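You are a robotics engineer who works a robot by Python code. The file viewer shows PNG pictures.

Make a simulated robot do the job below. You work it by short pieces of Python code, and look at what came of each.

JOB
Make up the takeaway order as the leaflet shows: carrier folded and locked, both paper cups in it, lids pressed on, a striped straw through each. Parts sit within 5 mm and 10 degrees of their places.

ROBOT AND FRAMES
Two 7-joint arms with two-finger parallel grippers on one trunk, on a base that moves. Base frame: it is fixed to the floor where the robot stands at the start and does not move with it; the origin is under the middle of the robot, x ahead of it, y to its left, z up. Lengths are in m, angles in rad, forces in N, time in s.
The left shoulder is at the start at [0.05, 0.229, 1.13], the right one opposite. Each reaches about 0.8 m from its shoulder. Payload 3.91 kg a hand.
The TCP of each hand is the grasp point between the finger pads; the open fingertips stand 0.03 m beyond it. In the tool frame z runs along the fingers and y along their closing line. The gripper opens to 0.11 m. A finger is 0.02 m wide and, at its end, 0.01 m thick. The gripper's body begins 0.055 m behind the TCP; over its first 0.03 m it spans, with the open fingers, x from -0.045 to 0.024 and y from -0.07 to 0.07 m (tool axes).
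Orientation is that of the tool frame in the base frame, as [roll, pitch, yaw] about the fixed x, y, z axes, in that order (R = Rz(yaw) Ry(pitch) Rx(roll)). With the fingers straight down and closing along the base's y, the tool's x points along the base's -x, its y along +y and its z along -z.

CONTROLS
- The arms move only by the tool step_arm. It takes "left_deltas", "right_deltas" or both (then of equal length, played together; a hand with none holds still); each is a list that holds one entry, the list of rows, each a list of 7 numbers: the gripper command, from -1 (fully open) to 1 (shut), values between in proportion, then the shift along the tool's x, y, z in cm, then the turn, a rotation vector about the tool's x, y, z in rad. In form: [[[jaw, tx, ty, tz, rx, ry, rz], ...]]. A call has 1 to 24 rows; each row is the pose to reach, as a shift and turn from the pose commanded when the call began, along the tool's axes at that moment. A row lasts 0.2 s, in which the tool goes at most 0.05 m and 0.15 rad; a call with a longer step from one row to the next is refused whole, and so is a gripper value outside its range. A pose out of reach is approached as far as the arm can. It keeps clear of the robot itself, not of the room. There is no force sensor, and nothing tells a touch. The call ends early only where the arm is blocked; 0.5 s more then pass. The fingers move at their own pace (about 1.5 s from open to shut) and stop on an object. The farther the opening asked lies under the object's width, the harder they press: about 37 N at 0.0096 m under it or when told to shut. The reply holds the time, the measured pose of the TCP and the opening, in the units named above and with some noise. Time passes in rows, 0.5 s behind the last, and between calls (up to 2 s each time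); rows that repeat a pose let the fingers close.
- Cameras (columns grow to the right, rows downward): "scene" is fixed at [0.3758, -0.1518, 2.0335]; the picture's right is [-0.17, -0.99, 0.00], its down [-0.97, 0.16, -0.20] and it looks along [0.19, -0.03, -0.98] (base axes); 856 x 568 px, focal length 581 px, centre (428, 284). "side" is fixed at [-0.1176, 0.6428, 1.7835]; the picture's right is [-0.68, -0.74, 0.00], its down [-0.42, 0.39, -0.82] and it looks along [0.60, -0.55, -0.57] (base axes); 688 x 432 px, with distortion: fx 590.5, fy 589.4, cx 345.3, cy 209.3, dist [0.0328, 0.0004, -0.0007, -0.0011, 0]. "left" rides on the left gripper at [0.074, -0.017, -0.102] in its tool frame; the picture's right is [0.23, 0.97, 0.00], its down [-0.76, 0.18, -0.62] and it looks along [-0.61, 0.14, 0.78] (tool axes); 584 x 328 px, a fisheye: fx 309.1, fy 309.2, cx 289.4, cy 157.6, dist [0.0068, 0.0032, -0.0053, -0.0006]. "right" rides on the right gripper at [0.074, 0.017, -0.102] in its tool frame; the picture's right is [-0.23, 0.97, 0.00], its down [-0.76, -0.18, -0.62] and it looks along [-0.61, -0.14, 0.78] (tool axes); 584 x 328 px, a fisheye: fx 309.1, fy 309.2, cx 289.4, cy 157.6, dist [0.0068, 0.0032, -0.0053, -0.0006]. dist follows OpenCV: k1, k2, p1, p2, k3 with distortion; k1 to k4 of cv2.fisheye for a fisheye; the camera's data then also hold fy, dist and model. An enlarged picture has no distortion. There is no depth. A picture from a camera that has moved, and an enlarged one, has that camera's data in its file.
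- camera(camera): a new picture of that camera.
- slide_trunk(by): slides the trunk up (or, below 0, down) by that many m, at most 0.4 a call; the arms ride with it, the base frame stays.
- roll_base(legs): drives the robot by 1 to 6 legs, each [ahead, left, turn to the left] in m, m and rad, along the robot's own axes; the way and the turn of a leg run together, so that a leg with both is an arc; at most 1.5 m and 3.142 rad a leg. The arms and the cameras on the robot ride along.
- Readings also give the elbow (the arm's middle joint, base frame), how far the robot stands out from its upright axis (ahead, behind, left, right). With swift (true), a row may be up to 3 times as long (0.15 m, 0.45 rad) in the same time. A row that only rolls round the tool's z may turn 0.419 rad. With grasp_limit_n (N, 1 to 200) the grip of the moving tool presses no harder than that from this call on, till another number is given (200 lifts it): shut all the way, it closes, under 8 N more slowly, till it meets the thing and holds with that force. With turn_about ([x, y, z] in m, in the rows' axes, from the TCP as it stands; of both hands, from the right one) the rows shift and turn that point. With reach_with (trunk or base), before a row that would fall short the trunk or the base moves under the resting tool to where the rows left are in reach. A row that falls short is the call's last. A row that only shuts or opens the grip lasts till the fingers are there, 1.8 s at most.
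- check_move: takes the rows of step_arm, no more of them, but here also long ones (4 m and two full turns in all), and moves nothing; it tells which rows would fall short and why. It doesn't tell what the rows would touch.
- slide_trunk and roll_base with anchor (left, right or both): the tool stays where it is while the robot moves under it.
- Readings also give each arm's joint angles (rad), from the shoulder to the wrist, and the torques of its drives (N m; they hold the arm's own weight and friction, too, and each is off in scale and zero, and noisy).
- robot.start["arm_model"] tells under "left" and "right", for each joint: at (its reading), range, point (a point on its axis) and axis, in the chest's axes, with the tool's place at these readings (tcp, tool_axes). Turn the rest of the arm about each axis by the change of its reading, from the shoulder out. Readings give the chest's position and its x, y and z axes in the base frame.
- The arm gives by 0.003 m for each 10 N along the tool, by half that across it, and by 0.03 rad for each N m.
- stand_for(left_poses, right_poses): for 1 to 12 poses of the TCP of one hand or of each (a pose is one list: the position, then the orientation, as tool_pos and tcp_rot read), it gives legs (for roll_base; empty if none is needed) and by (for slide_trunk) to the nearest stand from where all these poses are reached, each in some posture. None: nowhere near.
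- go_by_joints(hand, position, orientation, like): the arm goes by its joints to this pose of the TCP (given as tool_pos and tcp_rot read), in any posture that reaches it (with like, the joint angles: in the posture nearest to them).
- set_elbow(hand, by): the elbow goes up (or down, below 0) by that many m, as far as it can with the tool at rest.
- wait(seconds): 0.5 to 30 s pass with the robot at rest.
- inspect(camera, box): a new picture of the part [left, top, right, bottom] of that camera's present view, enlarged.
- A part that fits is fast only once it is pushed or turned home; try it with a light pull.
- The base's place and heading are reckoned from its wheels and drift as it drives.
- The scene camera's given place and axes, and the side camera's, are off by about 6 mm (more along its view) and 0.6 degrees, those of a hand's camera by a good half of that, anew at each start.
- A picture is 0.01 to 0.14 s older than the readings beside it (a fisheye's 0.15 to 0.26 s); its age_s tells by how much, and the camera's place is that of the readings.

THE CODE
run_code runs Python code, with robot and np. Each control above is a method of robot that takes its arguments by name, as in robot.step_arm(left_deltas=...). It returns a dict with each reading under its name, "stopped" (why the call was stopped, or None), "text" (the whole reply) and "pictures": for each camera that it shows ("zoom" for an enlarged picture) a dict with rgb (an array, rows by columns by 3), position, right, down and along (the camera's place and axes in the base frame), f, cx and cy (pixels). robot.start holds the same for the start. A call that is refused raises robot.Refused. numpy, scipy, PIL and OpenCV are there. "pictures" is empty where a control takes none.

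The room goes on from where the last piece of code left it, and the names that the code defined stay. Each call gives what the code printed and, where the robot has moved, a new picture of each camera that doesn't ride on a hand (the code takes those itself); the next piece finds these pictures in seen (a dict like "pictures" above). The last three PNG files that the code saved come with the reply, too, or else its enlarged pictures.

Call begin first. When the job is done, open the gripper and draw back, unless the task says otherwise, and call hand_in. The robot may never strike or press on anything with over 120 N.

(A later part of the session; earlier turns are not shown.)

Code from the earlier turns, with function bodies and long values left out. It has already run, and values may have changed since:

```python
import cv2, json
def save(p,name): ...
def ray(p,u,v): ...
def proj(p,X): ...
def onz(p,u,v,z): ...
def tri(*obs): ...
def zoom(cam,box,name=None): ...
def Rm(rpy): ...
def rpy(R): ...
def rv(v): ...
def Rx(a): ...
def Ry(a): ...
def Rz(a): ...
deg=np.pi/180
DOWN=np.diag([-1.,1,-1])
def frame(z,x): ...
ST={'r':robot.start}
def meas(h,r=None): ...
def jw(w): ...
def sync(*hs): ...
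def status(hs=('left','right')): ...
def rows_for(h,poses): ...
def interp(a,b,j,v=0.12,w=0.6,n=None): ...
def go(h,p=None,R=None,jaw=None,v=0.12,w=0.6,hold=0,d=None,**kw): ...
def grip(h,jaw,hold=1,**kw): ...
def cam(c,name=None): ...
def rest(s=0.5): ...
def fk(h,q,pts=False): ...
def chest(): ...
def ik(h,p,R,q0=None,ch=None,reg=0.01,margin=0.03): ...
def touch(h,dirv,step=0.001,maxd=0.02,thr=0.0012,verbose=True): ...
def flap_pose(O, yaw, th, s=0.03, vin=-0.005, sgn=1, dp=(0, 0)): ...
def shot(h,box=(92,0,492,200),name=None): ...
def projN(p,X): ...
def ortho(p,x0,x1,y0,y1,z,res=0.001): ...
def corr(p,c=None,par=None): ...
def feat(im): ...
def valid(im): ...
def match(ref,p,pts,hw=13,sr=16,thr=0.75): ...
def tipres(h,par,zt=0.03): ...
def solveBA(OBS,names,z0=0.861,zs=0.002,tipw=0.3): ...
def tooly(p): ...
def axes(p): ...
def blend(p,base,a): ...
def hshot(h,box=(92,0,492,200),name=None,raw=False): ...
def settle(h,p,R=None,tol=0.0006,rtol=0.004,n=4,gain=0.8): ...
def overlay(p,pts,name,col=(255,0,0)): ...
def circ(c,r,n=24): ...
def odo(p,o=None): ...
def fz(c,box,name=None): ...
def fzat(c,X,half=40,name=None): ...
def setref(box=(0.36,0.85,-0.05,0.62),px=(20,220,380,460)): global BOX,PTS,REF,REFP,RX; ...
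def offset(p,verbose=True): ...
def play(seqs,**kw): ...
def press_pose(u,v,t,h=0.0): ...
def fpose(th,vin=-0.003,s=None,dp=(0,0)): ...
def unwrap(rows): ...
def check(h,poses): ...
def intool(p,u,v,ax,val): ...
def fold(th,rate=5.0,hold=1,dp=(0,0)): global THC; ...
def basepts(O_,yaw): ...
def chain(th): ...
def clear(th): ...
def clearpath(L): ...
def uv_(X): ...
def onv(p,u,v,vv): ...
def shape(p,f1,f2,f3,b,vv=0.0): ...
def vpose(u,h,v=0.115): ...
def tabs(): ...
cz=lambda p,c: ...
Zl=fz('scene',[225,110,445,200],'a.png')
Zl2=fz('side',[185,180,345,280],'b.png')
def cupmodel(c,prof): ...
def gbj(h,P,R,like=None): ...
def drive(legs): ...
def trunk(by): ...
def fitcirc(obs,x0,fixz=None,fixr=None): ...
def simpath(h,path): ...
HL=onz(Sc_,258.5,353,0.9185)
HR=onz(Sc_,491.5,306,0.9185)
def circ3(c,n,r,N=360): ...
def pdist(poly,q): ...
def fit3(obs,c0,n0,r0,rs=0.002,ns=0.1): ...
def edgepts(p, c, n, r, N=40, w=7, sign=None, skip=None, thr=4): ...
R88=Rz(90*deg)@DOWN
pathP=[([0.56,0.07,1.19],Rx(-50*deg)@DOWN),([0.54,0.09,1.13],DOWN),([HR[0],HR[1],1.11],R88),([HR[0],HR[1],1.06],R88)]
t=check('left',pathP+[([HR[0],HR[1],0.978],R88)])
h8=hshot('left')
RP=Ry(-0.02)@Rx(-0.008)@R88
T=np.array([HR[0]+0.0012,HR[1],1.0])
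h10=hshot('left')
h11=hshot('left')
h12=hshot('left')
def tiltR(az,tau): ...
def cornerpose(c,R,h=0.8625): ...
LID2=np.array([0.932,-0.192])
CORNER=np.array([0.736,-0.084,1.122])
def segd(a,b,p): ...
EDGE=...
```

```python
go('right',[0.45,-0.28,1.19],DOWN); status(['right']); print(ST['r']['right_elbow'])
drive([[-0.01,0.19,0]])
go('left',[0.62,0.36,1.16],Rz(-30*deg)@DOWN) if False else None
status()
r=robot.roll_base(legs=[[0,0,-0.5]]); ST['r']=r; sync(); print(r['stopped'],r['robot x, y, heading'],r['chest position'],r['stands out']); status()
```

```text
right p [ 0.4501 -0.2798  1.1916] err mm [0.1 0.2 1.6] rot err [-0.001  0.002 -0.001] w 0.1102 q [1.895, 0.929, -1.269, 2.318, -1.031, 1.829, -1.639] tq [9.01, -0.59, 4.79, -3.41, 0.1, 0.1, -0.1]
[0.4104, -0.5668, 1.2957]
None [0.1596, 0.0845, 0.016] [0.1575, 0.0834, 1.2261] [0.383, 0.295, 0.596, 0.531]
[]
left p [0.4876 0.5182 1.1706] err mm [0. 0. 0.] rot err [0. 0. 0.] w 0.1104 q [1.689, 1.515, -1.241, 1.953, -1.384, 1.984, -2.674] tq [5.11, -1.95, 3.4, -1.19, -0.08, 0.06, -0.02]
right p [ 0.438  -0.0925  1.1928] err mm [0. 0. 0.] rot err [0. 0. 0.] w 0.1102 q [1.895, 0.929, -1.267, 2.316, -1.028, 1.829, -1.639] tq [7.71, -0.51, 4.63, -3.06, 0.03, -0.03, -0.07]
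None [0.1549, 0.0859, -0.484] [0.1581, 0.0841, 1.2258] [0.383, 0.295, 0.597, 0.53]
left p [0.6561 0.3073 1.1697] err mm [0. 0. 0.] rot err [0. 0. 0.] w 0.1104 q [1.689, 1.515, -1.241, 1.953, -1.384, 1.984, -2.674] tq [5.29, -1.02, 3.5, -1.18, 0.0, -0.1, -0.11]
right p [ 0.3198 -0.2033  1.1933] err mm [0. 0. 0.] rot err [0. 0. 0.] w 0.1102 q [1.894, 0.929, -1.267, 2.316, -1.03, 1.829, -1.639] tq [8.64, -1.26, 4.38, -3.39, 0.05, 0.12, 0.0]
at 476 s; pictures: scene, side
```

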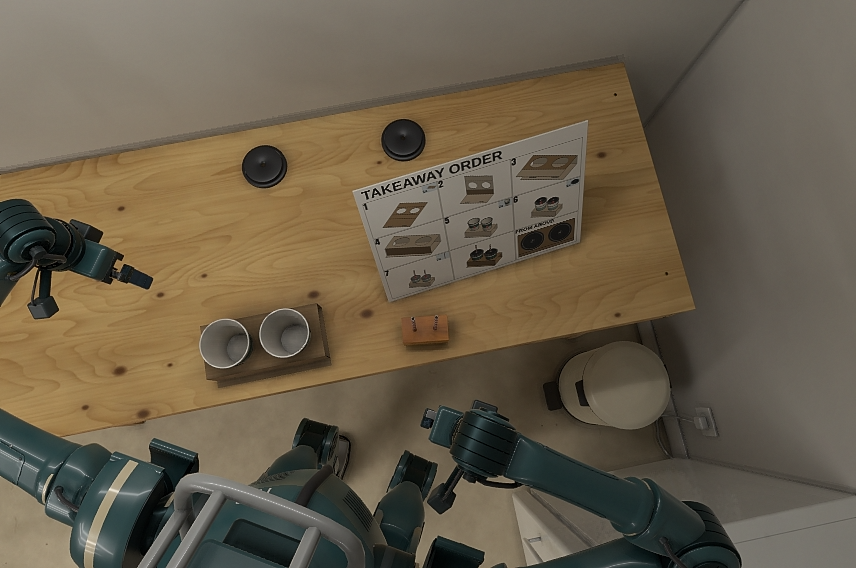

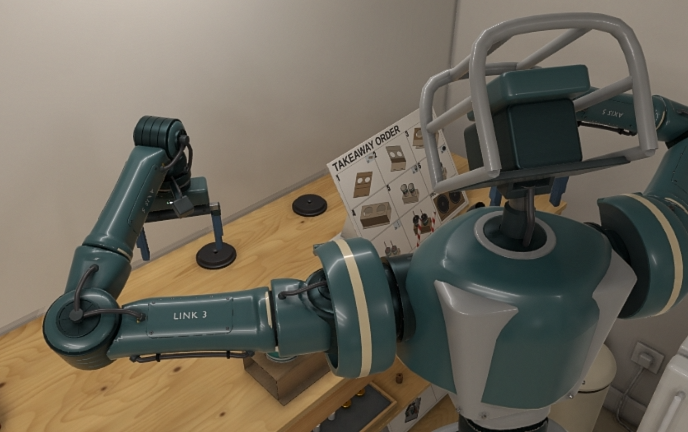

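```python
RA=tiltR(-70*deg,0)
go('left',[0.76,0.25,1.13],Rz(40*deg)@DOWN); go('left',[0.78,0.22,1.12],RA); status(['left'])
r=robot.roll_base(legs=[[0,0,-0.54]],anchor='left'); ST['r']=r; sync(); print(r['text'])
```

```text
left p [0.7792 0.2186 1.119 ] err mm [-0.8 -1.4 -1. ] rot err [0.002 0.004 0.003] w 0.1104 q [1.543, 1.086, -1.264, 1.459, -1.614, 1.854, -0.367] tq [10.2, 0.75, 3.96, -0.69, -0.12, -0.08, -0.1]
t: 485.7
left_tool_pos: [0.7826, 0.2074, 1.12]
left_tcp_rot: [-3.139, 0.005, -1.237]
left_gripper_width: 0.1104
left_joint angles: [1.559, 2.025, -1.281, 1.784, -1.51, 1.845, -0.426]
left_joint torques: [-0.84, 0.21, 4.17, -1.18, -0.03, 0.02, -0.08]
left_elbow: [0.5699, 0.4052, 1.2279]
right_tool_pos: [0.1412, -0.2477, 1.1933]
right_tcp_rot: [3.139, 0.001, 2.087]
right_gripper_width: 0.1102
right_joint angles: [1.902, 0.923, -1.257, 2.306, -1.016, 1.84, -1.639]
right_joint torques: [8.63, -0.78, 4.78, -3.02, 0.06, 0.04, 0.0]
right_elbow: [-0.1204, -0.3535, 1.2947]
trunk travel left (down, up): [-0.441, 0.062]
robot x, y, heading: [0.1549, 0.0804, -1.043]
stands out: [0.324, 0.295, 0.673, 0.53]
chest position: [0.1569, 0.0832, 1.2215]
chest axes: [[0.5023, -0.8647, 0.0], [0.8647, 0.5023, 0.0001], [-0.0001, 0.0, 1.0]]
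at 486 s; pictures: scene, side
```

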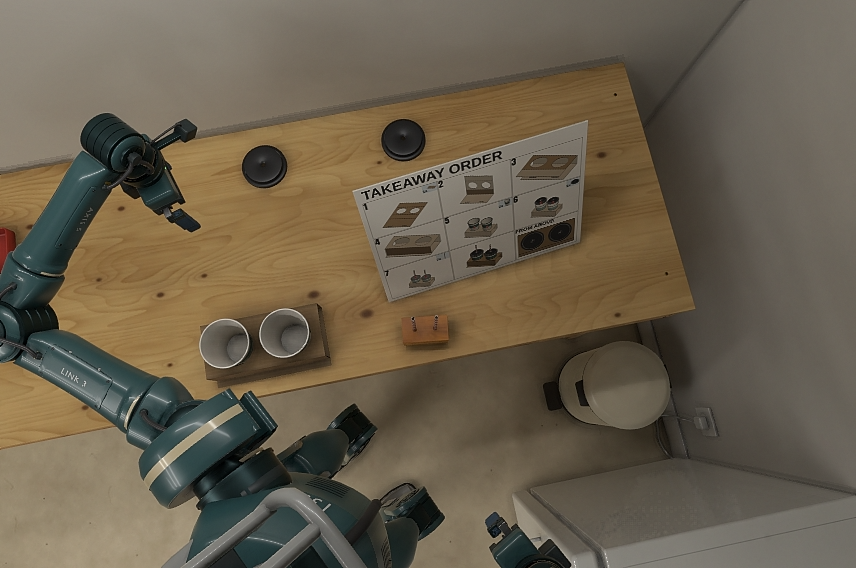

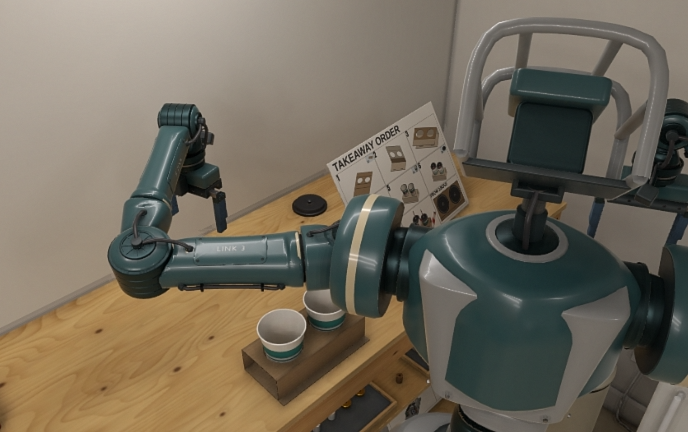

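```python
LID1=np.array([0.9225,0.1163]); LID2=np.array([0.9353,-0.1903])
R2=tiltR(-68*deg,36*deg); P2=cornerpose(LID2,R2)
pth=[([0.89,0.12,1.0],tiltR(-70*deg,0)),([0.9,0.0,1.0],tiltR(-68*deg,25*deg)),(P2+[-0.005,0.02,0.07],R2),(P2+[0,0,0.03],R2),(P2,R2)]
t=check('left',pth); print(t)
go('left',*pth[0],hold=1); rest(); l1a=hshot('left',name='a.png')
if 'every row' in t:
    for P,R in pth[1:3]:
        go('left',P,R,v=0.08,hold=1); status(['left']); c,Rc=chest(); pts=fk('left',ST['r']['left_joint angles'],True)[2]@Rc.T+c
        print('elbow',ST['r']['left_elbow'],'clear',min(segd(pts[3],pts[5],p_) for p_ in EDGE))
    rest(); l2a=hshot('left',name='b.png')
```

```text
every row is in reach
left p [0.8992 0.0011 0.9999] err mm [-0.8  1.1 -0.1] rot err [ 0.004  0.002 -0.002] w 0.1104 q [1.314, 1.546, -1.461, 1.37, -1.389, 1.019, -0.379] tq [5.65, 3.39, 4.6, -0.92, 0.18, -0.47, -0.08]
elbow [0.6628, 0.2915, 1.2175] clear 0.2124114905926971
left p [ 0.9269 -0.1621  0.9624] err mm [ 0.2 -0.6 -0.2] rot err [ 0.002  0.    -0.005] w 0.1104 q [1.281, 1.108, -1.478, 0.979, -1.351, 0.766, -0.398] tq [11.36, 3.42, 3.61, -0.42, 0.07, -0.63, -0.04]
elbow [0.6889, 0.1608, 1.1749] clear 0.12675259217649767
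at 493 s; pictures: scene, side, a.png, b.png
```

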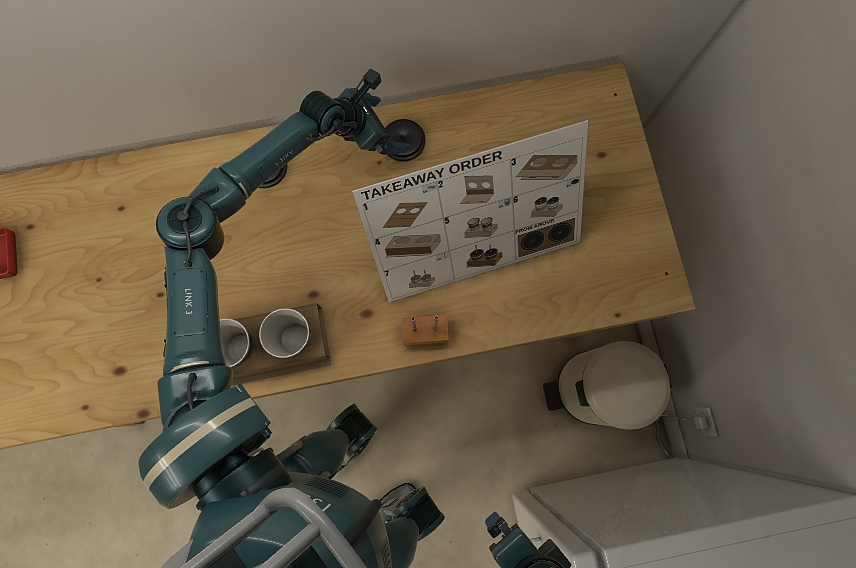

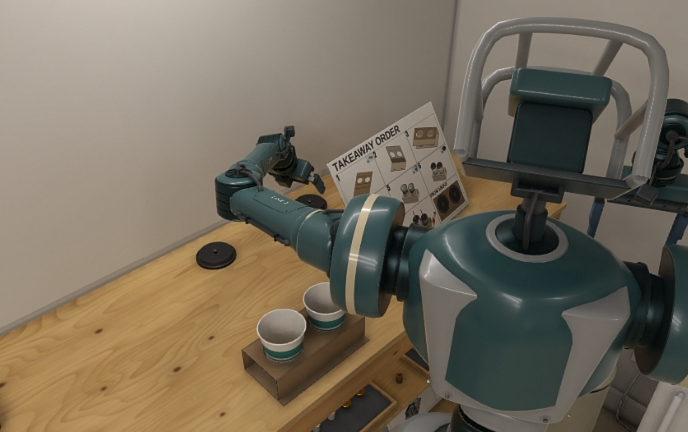

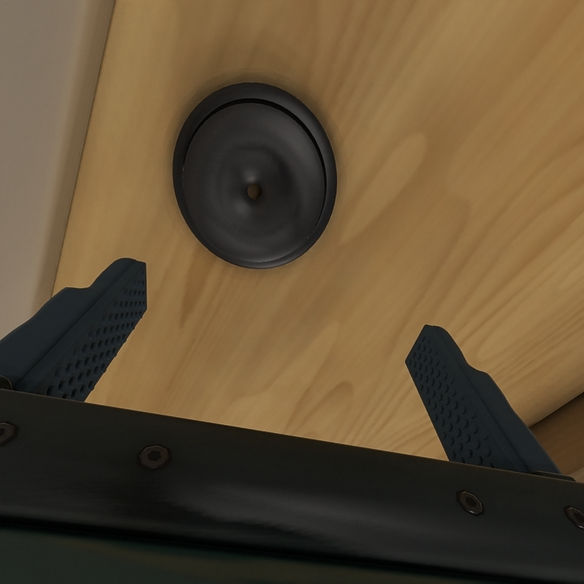

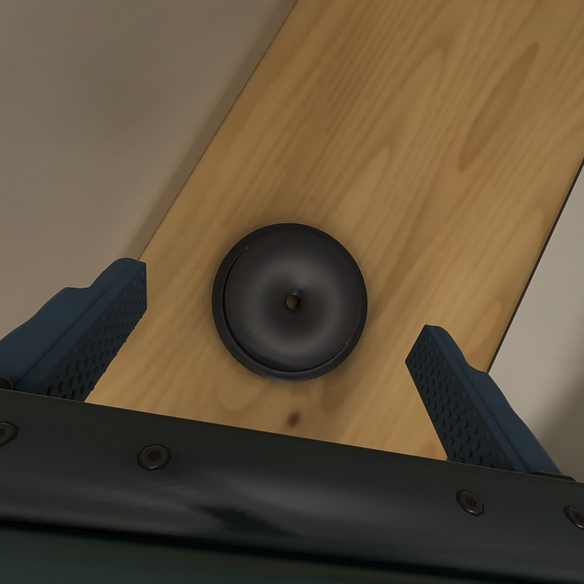

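```python
def fitlid(p,c,z=0.865,r=0.0485):
    c0=np.array([c[0],c[1],z])
    for w in (14,4):
        L=edgepts(p,c0,[0,0,1],r,w=w,sign=1); c_,e=fitcirc([(p,L)],[*c0,r],fixz=z); c0=c_[:3]; r=c_[3]
    print('lid',c_,e,len(L)); return c_
f1_=fitlid(l1a,LID1); f2_=fitlid(l2a,LID2); print(onz(l1a,254,191,0.872),onz(l2a,293,302,0.872),'wall',onz(l2a,297,0,0.86),onz(l2a,142,257,0.86))
LID2=f2_[:2]; P2=cornerpose(LID2,R2,0.8625)
go('left',P2+[0,0,0.025],R2,v=0.05,hold=1); print(settle('left',P2+[0,0,0.025],R2,n=2)); rest()
l2b=hshot('left',name='b.png'); f=fitlid(l2b,LID2)
```

```text
lid [0.9222 0.1086 0.865  0.0483] 0.33 26
lid [ 0.9328 -0.1994  0.865   0.0485] 1.69 40
[0.9224 0.1084 0.872 ] [ 0.9326 -0.1989  0.872 ] wall [ 1.028 -0.354  0.86 ] [ 1.0216 -0.1729  0.86  ]
[ 0.3945 -0.6447  0.6484]
lid [ 0.9323 -0.1986  0.865   0.0483] 2.17 35
at 497 s; pictures: scene, side, b.png
```

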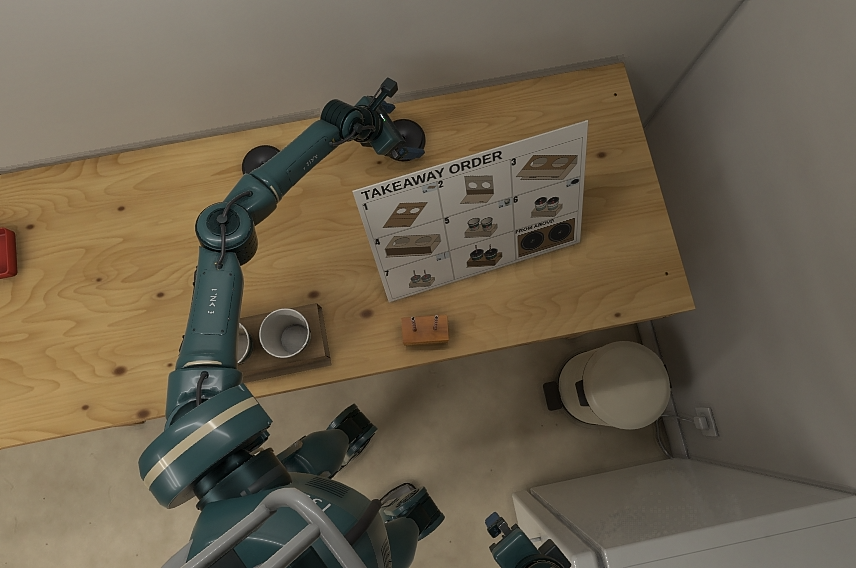

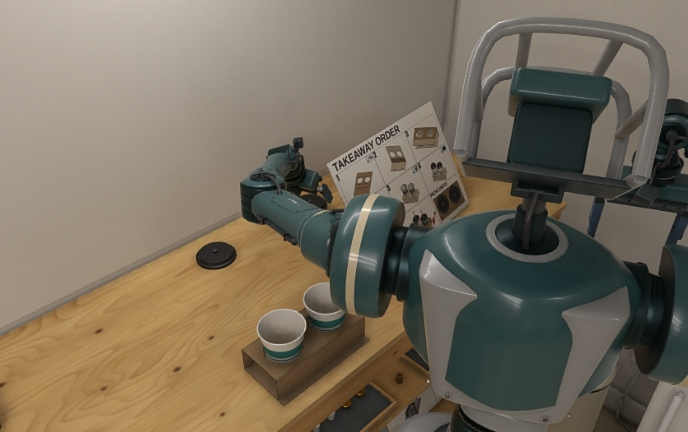

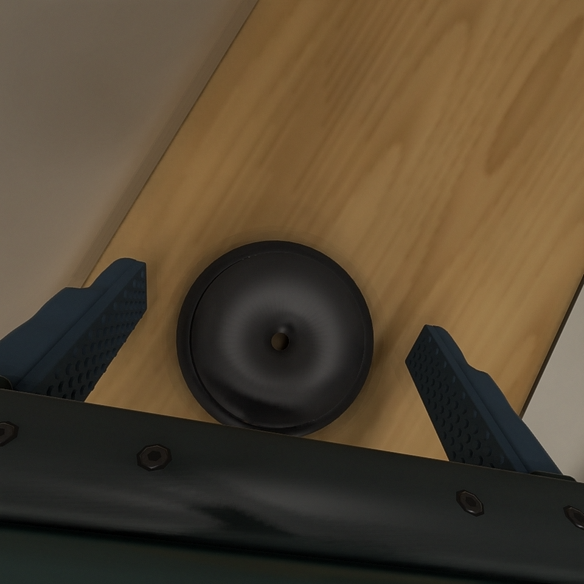

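```python
go('left',d=[0,0,-0.022],v=0.03,hold=1); status(['left'])
print(touch('left',[0,0,-1],step=0.0012,maxd=0.009,thr=0.002)); status(['left'])
tp,tR=meas('left'); print('corner',tp+tR@[-0.01,0,0.03])
go('left',d=[0,0,0.0025],v=0.01,hold=1); status(['left'])
print(grip('left',1.0,hold=10,grasp_limit_n=6)); P2g=meas('left')[0]
go('left',d=[0,0,0.02],v=0.02,hold=1); rest(); status(['left'])
l2c=hshot('left',name='b.png')
```

```text
left p [ 0.9303 -0.1901  0.8981] err mm [ 0.1 -1.   1.7] rot err [ 0.002  0.001 -0.003] w 0.1104 q [1.162, 0.899, -1.417, 0.674, -1.246, 0.712, -0.585] tq [11.8, 4.39, 2.34, -0.53, 0.16, -0.55, -0.06]
[ 0.929  -0.1887  0.8953] -1.6 [12.02, 4.68, 1.97, -0.63, 0.1, -0.57, -0.02]
[ 0.9305 -0.1882  0.8943] -1.4 [12.39, 3.45, 2.12, -0.74, 0.13, -0.48, -0.08]
[ 0.9292 -0.1888  0.8943] -0.2 [12.71, 4.23, 2.31, -0.53, 0.16, -0.48, -0.05]
[ 0.9296 -0.1899  0.892 ] -1.3 [12.0, 4.04, 2.32, -0.69, 0.2, -0.56, -0.08]
[ 0.9307 -0.1892  0.8907] -1.4 [11.9, 3.72, 2.6, -0.81, 0.26, -0.42, -0.11]
[ 0.9306 -0.1892  0.8902] -0.7 [11.14, 4.31, 1.38, -0.35, 0.1, -0.51, -0.01]
[ 0.9301 -0.1879  0.8909] 1.2 [10.09, 3.43, 1.62, -1.22, 0.17, -0.46, -0.02]
[ 0.93   -0.1879  0.8909] 2.4 [9.89, 2.89, 1.11, -0.59, 0.03, -0.38, 0.09]
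True
left p [ 0.93   -0.1879  0.8909] err mm [-0.2  1.2  4.1] rot err [ 0.004 -0.004 -0.001] w 0.1098 q [1.145, 0.885, -1.41, 0.649, -1.236, 0.7, -0.607] tq [9.89, 2.89, 1.11, -0.59, 0.03, -0.38, 0.09]
corner [ 0.9336 -0.1966  0.8607]
left p [ 0.9301 -0.1881  0.8909] err mm [-0.1  1.   1.6] rot err [ 0.005 -0.001 -0.003] w 0.1098 q [1.147, 0.887, -1.412, 0.653, -1.239, 0.702, -0.6] tq [10.74, 2.95, 1.49, -0.98, 0.11, -0.57, -0.01]
0.0946
left p [ 0.9303 -0.1891  0.9097] err mm [ 0.1 -0.   0.4] rot err [-0.     0.004 -0.003] w 0.0946 q [1.185, 0.925, -1.426, 0.717, -1.267, 0.723, -0.548] tq [12.11, 3.67, 2.49, -0.68, 0.15, -0.49, -0.06]
at 507 s; pictures: scene, side, b.png
```

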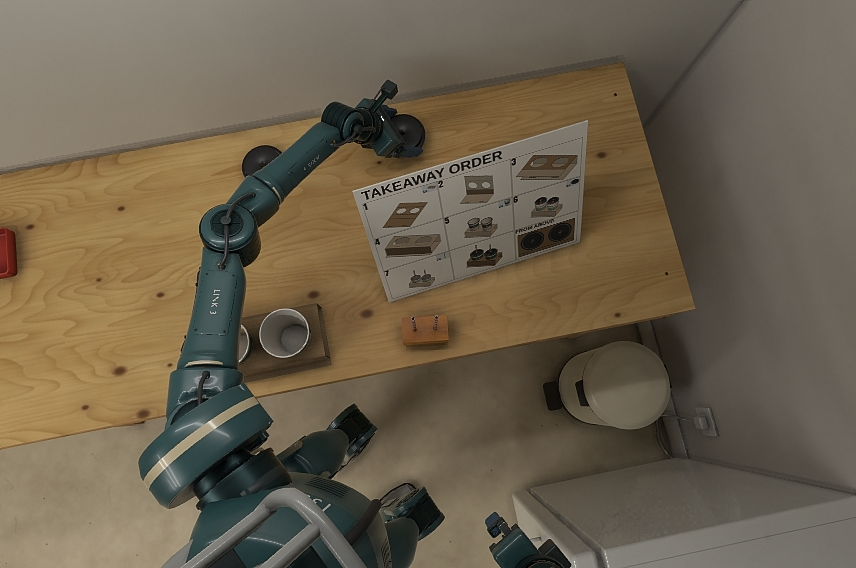

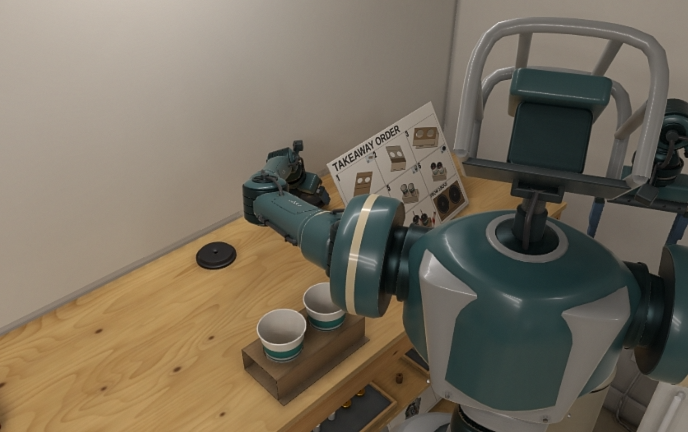

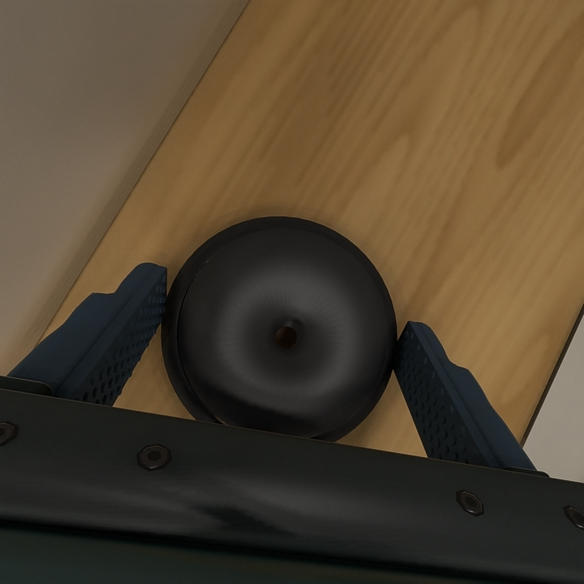

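```python
ST2=np.array([0.755,0.115])
pth=[([0.925,-0.17,0.95],R2),([0.88,0.05,0.95],R2),([*ST2,0.94],R2),([*ST2,0.895],R2)]
print(check('left',pth))
for P,R in pth: go('left',P,R,v=0.08); print(ST['r']['left_gripper_width'],ST['r']['left_elbow'])
go('left',[*ST2,0.8915],v=0.01,hold=2); status(['left'])
grip('left',-1,hold=3); go('left',d=[0,0,0.07],v=0.06)
RL=tiltR(-88*deg,0)
go('left',[*LID1,0.96],RL,hold=2); rest(); status(['left'])
l1b=hshot('left',name='b.png'); f1_=fitlid(l1b,f1_[:2])
```

```text
every row is in reach
0.0946 [0.6896, 0.1517, 1.1712]
0.0946 [0.638, 0.3332, 1.2315]
0.0946 [0.5631, 0.3995, 1.2862]
0.0946 [0.5832, 0.3848, 1.2625]
left p [0.7549 0.1158 0.8916] err mm [-0.1  0.8  0.1] rot err [-0.001  0.005 -0.   ] w 0.0946 q [1.093, 1.972, -1.909, 1.93, -1.087, 0.188, -0.721] tq [-0.16, 5.05, 2.84, -0.62, -0.01, -0.41, -0.03]
left p [0.9196 0.1145 0.9592] err mm [-2.9 -1.8 -0.8] rot err [-0.     0.003  0.003] w 0.11 q [0.997, 1.471, -1.169, 1.061, -1.532, 1.398, -0.913] tq [5.48, 8.22, 3.22, -0.85, 0.0, -0.1, -0.03]
lid [0.9223 0.1075 0.865  0.0485] 0.59 40
at 521 s; pictures: scene, side, b.png
```

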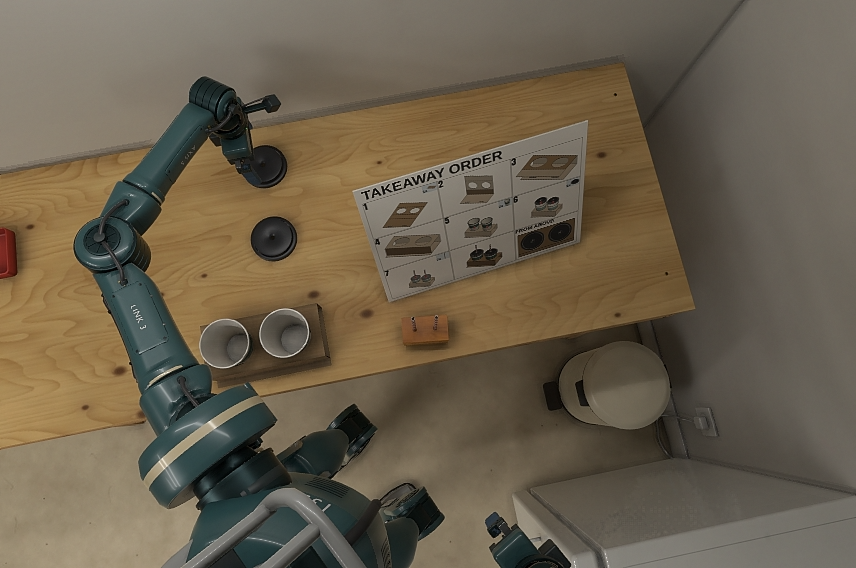

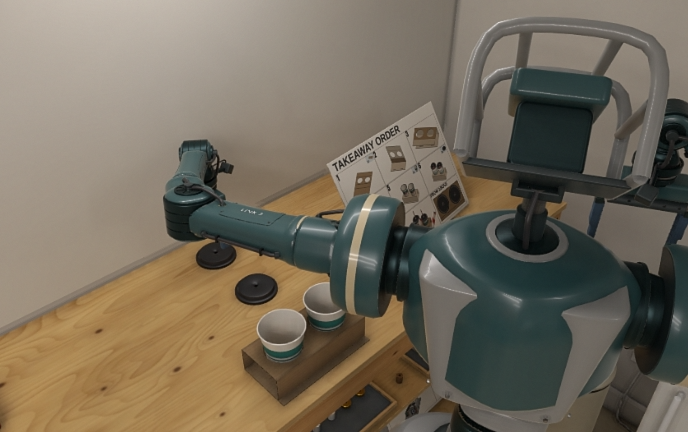

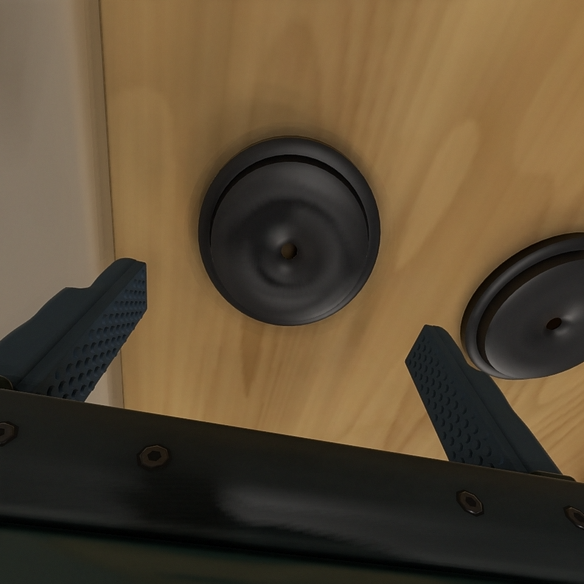

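```python
LID1=f1_[:2].copy()
go('left',[*LID1,0.915],RL,jaw=jw(0.087),v=0.05,hold=1); print(settle('left',[*LID1,0.915],RL,n=3)); rest()
l1c=hshot('left',name='a.png'); f=fitlid(l1c,LID1); print(meas('left')[0])
go('left',d=[0,0,-0.011],v=0.02,hold=1)
print(touch('left',[0,0,-1],step=0.0012,maxd=0.012,thr=0.0022)); status(['left'])
l1d=hshot('left',name='b.png')
```

```text
[ 0.6526 -1.0188  0.2   ]
lid [0.9224 0.1071 0.865  0.0486] 1.07 38
[0.9216 0.1086 0.9148]
[0.9222 0.1087 0.9038] 1.2 [6.05, 9.43, 2.96, -1.15, -0.07, -0.02, -0.05]
[0.9213 0.1087 0.9015] 0.1 [5.82, 8.59, 2.63, -1.43, 0.0, -0.08, -0.06]
[0.922  0.1093 0.8997] -0.5 [5.76, 8.39, 2.71, -1.55, 0.02, -0.1, -0.07]
[0.9219 0.1088 0.8989] -0.1 [5.81, 8.58, 2.73, -1.46, -0.01, -0.1, -0.09]
[0.9206 0.1071 0.898 ] 0.2 [5.67, 8.18, 2.5, -1.69, -0.09, -0.01, -0.1]
[0.9208 0.1072 0.898 ] 1.4 [4.34, 7.91, 1.86, -1.26, 0.07, -0.19, -0.06]
[0.9207 0.1073 0.8979] 2.5 [3.35, 7.1, 0.87, -1.8, -0.22, -0.05, -0.08]
True
left p [0.9207 0.1073 0.8979] err mm [-0.7 -1.7  2.4] rot err [-0.007  0.002 -0.002] w 0.0863 q [0.894, 1.381, -1.204, 0.962, -1.491, 1.253, -0.949] tq [3.35, 7.1, 0.87, -1.8, -0.22, -0.05, -0.08]
at 530 s; pictures: scene, side, a.png, b.png
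```

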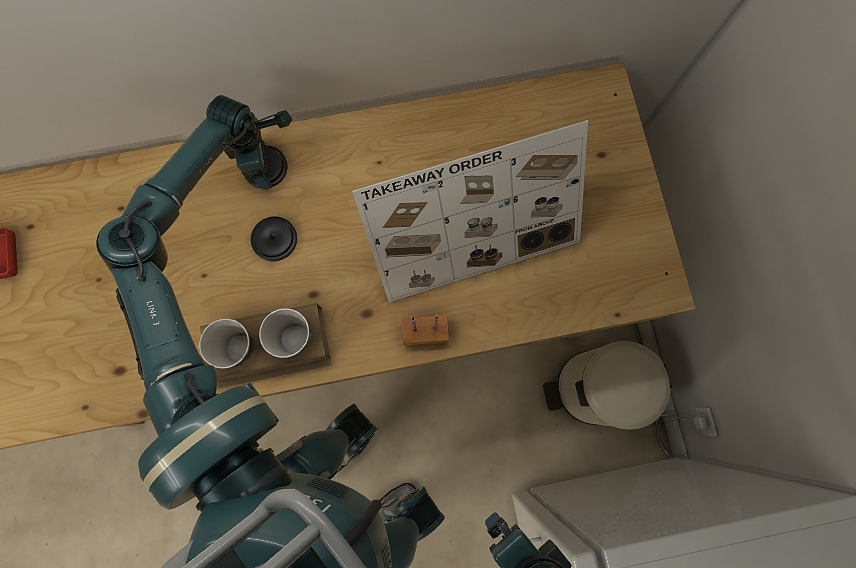

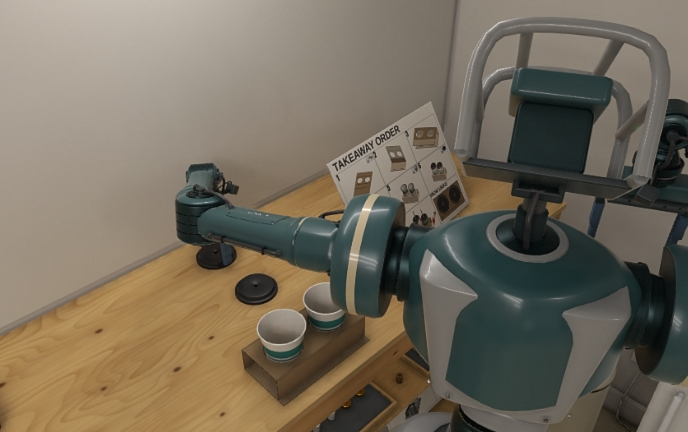

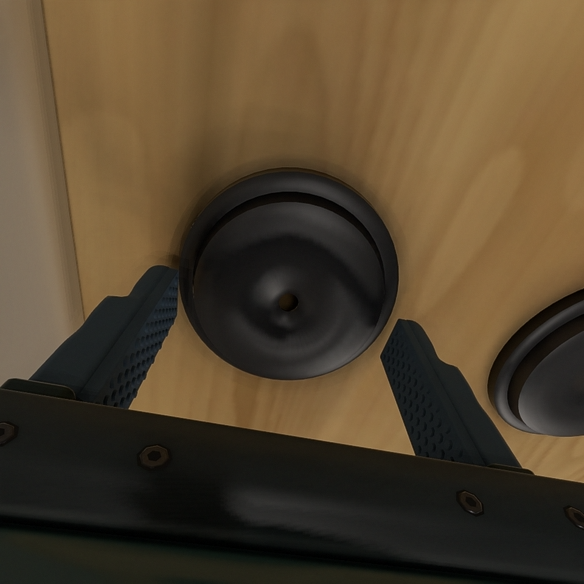

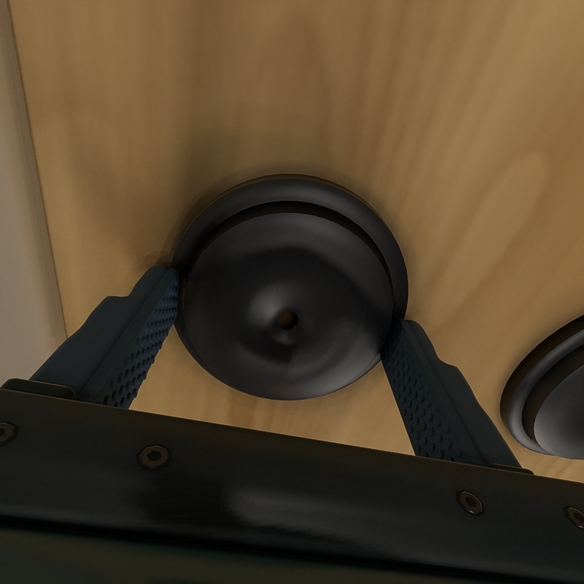

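```python
go('left',d=[0.0005,0,0.002],v=0.01,hold=1); status(['left'])
print(grip('left',1.0,hold=5,grasp_limit_n=10)); rest(); G1=meas('left'); l1e=hshot('left',(170,20,410,180))
go('left',d=[0,0,0.03],v=0.02,hold=1); rest(1.0); status(['left']); l1f=hshot('left',(170,20,410,180))
save({'rgb':np.hstack([l1e['rgb'],l1f['rgb']])},'a.png')
```

```text
left p [0.9207 0.1071 0.898 ] err mm [-1.2 -1.9  0.5] rot err [-0.     0.001 -0.003] w 0.0863 q [0.895, 1.382, -1.204, 0.967, -1.499, 1.258, -0.942] tq [4.35, 8.55, 1.72, -1.23, -0.19, -0.03, -0.04]
0.0812
left p [0.9216 0.1077 0.9248] err mm [-0.3 -1.3 -2.7] rot err [-0.005  0.005 -0.001] w 0.0812 q [0.935, 1.417, -1.178, 1.007, -1.518, 1.323, -0.929] tq [6.0, 8.24, 3.0, -1.3, -0.01, -0.04, -0.04]
at 536 s; pictures: scene, side, a.png
```

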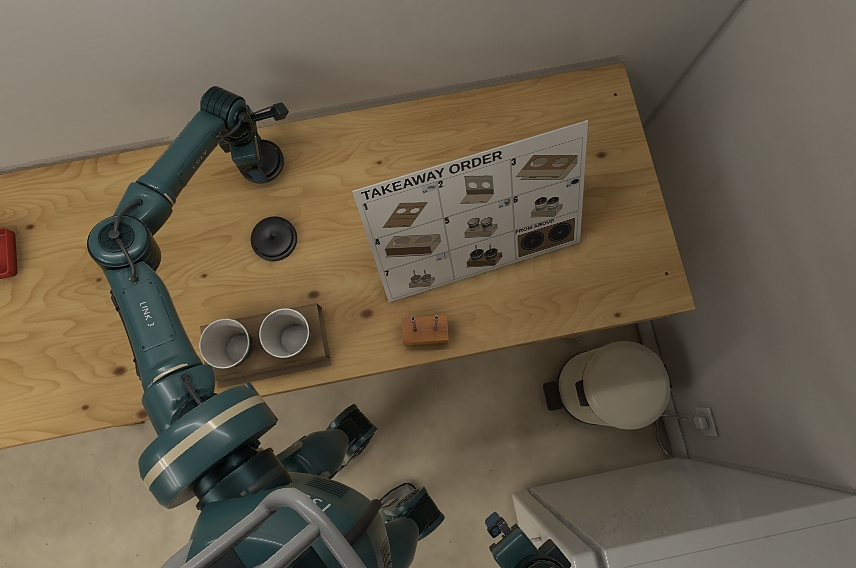

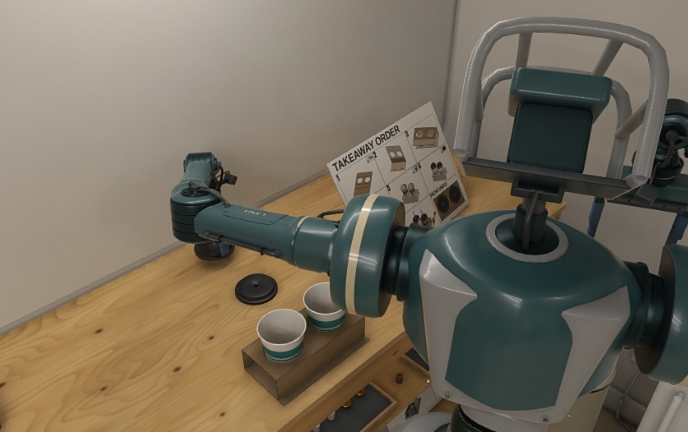

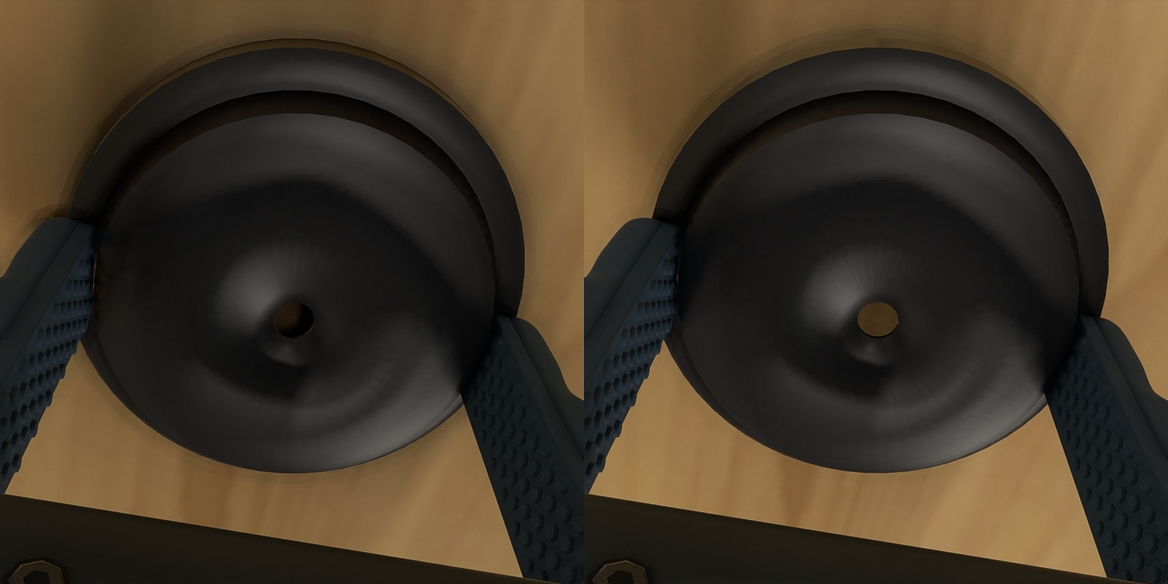

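```python
def lid_in_tool(p):
    tp,tR=p['tool']; q=dict(p); M=np.diag([1,-1,-1.])@tR.T   # tool frame flipped so that z is up
    q['position']=M@(p['position']-tp)
    for k in('right','down','along'): q[k]=M@p[k]
    return q
q=lid_in_tool(l1f); print('hole',onz(q,293,319,-0.026)*1000)
L=[(315,47),(525,250),(200,68),(450,98),(120,135)]; print(fitcirc([(q,L)],[0,0,-0.037,0.048],fixz=-0.0372))
print(fitcirc([(q,[(300,113),(495,290),(290,472),(400,448),(180,442),(180,150),(420,153)])],[0,0,-0.024,0.04],fixz=-0.0235))
go('left',[0.88,0.14,1.0],v=0.08); go('left',[0.74,0.22,1.1],v=0.1); status(['left'])
r=robot.roll_base(legs=[[0,0,1.043]],anchor='left'); ST['r']=r; sync(); print(r['stopped'],r['robot x, y, heading'],r['chest position']); status()
```

```text
hole [  0.2053   0.993  -26.    ]
(array([-0.    , -0.0008, -0.0372,  0.0481]), np.float64(0.22))
(array([-0.0002,  0.0004, -0.0235,  0.0401]), np.float64(0.46))
left p [0.7412 0.2185 1.0979] err mm [ 1.2 -1.5 -2.1] rot err [-0.005  0.003 -0.001] w 0.0812 q [1.115, 2.253, -1.189, 1.967, -1.302, 1.478, -0.735] tq [-1.84, 4.55, 3.73, -2.24, -0.04, -0.1, -0.06]
None [0.156, 0.0835, 0.008] [0.1577, 0.0843, 1.2213]
left p [0.74   0.2236 1.0981] err mm [0. 0. 0.] rot err [0. 0. 0.] w 0.0812 q [1.442, 0.295, -1.056, 1.079, -1.925, 1.915, -0.841] tq [14.95, 0.23, 2.71, 1.44, -0.01, -0.05, -0.04]
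right p [ 0.437  -0.094   1.1929] err mm [0. 0. 0.] rot err [0. 0. 0.] w 0.1102 q [1.901, 0.923, -1.258, 2.307, -1.018, 1.838, -1.639] tq [8.3, -0.61, 4.38, -2.95, 0.07, 0.04, -0.04]
at 549 s; pictures: scene, side
```

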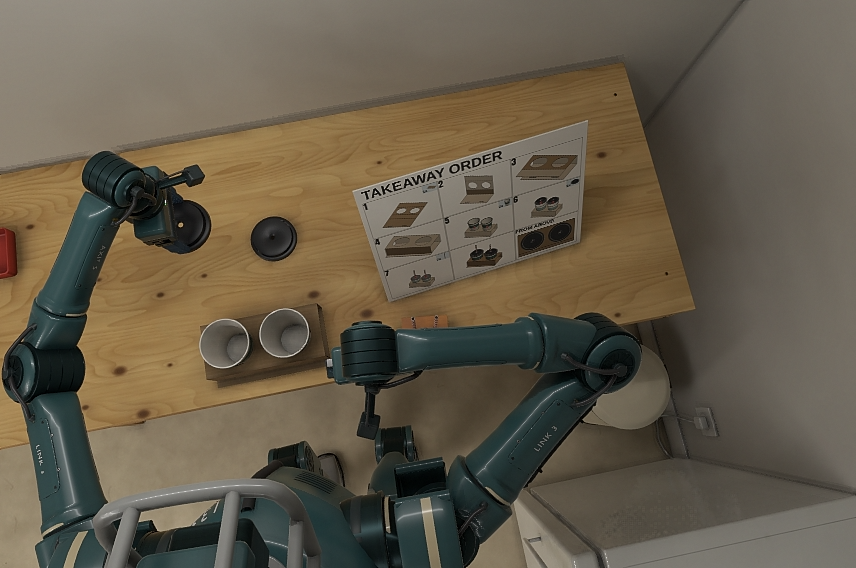

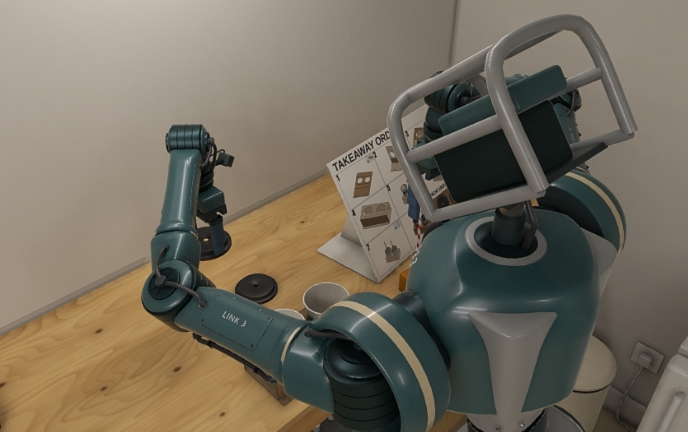

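```python
drive([[0.0,-0.06,0]])
def fitrim(views,c,r=0.0455,z=None,w0=10,thr=4):
    c0=np.array([c[0],c[1],0.9695 if z is None else z])
    for w in (w0,3):
        ob=[(p_,edgepts(p_,c0,[0,0,1],r,N=60,w=w,sign=-1,skip=sk,thr=thr)) for p_,sk in views]
        c_,e=fitcirc(ob,[*c0,r],fixz=z); c0=c_[:3]; r=c_[3]
    print('rim',c_,e,[len(o[1]) for o in ob]); return c_
go('left',[0.56,0.29,1.06],RL,v=0.1); go('left',[0.537,0.29,1.04],RL,hold=2); rest(); status(['left']); v1=hshot('left',(112,0,472,150))
go('left',[0.537,0.2,1.11],RL,hold=2); rest(); v2=hshot('left',(112,0,472,150))
save({'rgb':np.hstack([overlay(v,circ([0.537,0.203,0.97],0.046)+circ([0.540,0.091,0.97],0.046),None) for v in(v1,v2)])},'a.png')
```

```text
None [0.1564, 0.0275, 0.007] [0.1596, 0.0248, 1.2219] [0.64, 0.295, 0.377, 0.53]
[]
left p [0.5344 0.2922 1.04  ] err mm [-2.6  2.2  0. ] rot err [ 0.    -0.002  0.002] w 0.0812 q [1.297, 1.127, -1.227, 2.135, -1.621, 1.71, -0.553] tq [8.41, 1.06, 3.8, -0.49, -0.03, 0.0, -0.07]
at 557 s; pictures: scene, side, a.png
```

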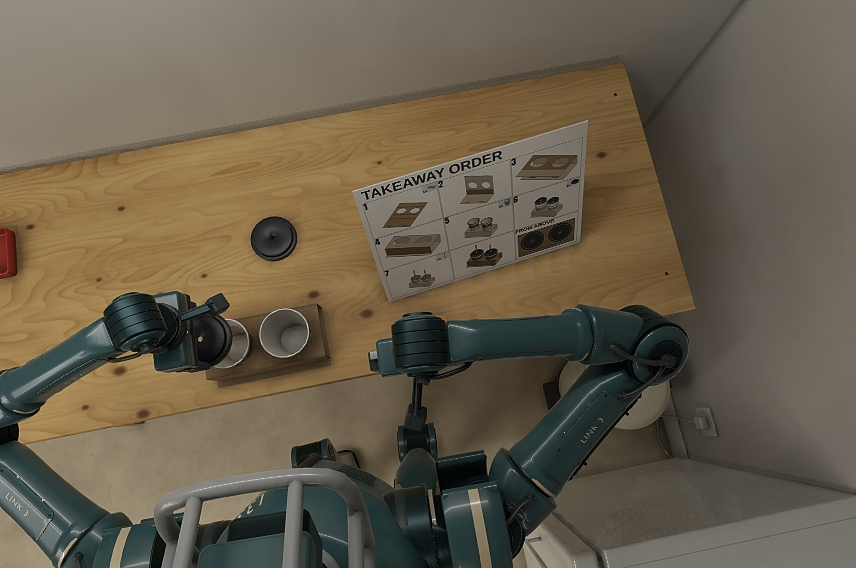

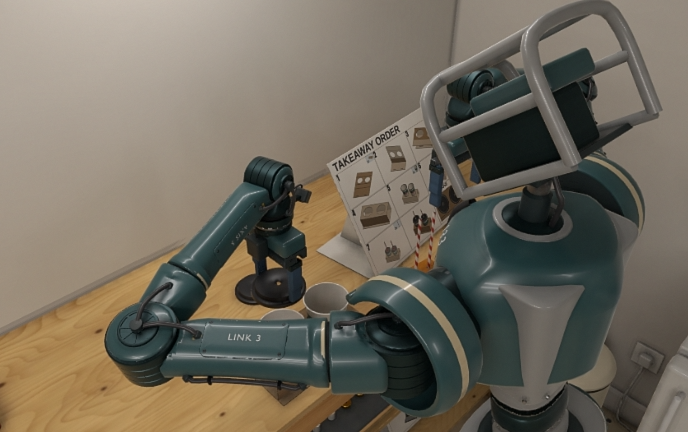

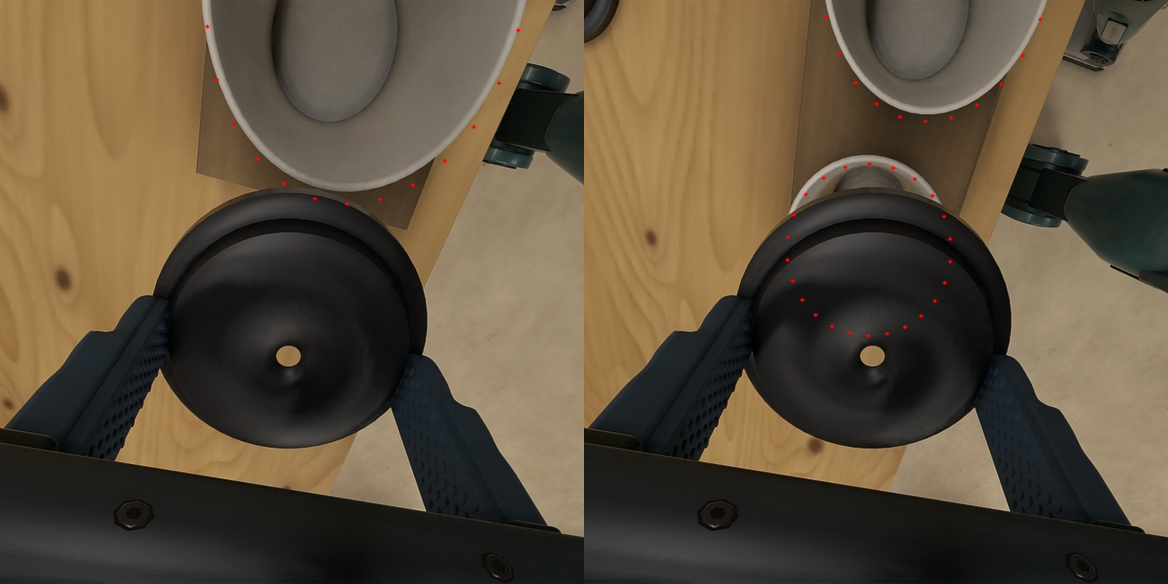

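```python
v2b=hshot('left',(112,0,472,30))
go('left',[0.538,0.275,1.06],RL,hold=2); rest(); v3=hshot('left',(132,0,452,30))
go('left',[0.538,0.29,1.025],RL,hold=2); rest(); v4=hshot('left',(132,0,452,20))
def lidmask(p):
    tp,tR=p['tool']; P=np.vstack([circ3(tp+tR@[0,0,z],tR[:,2],0.0505,40) for z in(0.028,0.038)]); H=cv2.convexHull(projN(p,P).astype(np.float32))
    return lambda q:cv2.pointPolygonTest(H,(float(q[0]),float(q[1])),False)>=0
CL=fitrim([(v,lidmask(v)) for v in(v3,v4)],[0.538,0.199])
for v in (v1,v2,v3,v4): fitrim([(v,lidmask(v))],CL[:2],z=CL[2],w0=4)
CR=fitrim([(v2b,lidmask(v2b))],[0.541,0.087],z=CL[2])
save({'rgb':np.hstack([overlay(v,circ(CL[:3],CL[3],40)+circ(CR[:3],CR[3],40),None) for v in(v2b,v3,v4)])},'a.png')
```

```text
rim [0.5373 0.1977 0.9557 0.0501] 0.67 [31, 24]
Traceback (most recent call last):
  File "code103", line 9, in <module>
    for v in (v1,v2,v3,v4): fitrim([(v,lidmask(v))],CL[:2],z=CL[2],w0=4)
                            ~~~~~~^^^^^^^^^^^^^^^^^^^^^^^^^^^^^^^^^^^^^^
  File "code102", line 7, in fitrim
    c_,e=fitcirc(ob,[*c0,r],fixz=z); c0=c_[:3]; r=c_[3]
         ~~~~~~~^^^^^^^^^^^^^^^^^^^
  File "code69", line 6, in fitcirc
    s=least_squares(f,x0,x_scale=0.01,loss='soft_l1'); return np.array(un(s.x)),np.abs(s.fun).max().round(2)
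                                                                                ~~~~~~~~~~~~~~~~~^^
ValueError: zero-size array to reduction operation maximum which has no identity
at 560 s; pictures: scene, side, 802_zoom.png, 806_zoom.png, 810_zoom.png
```

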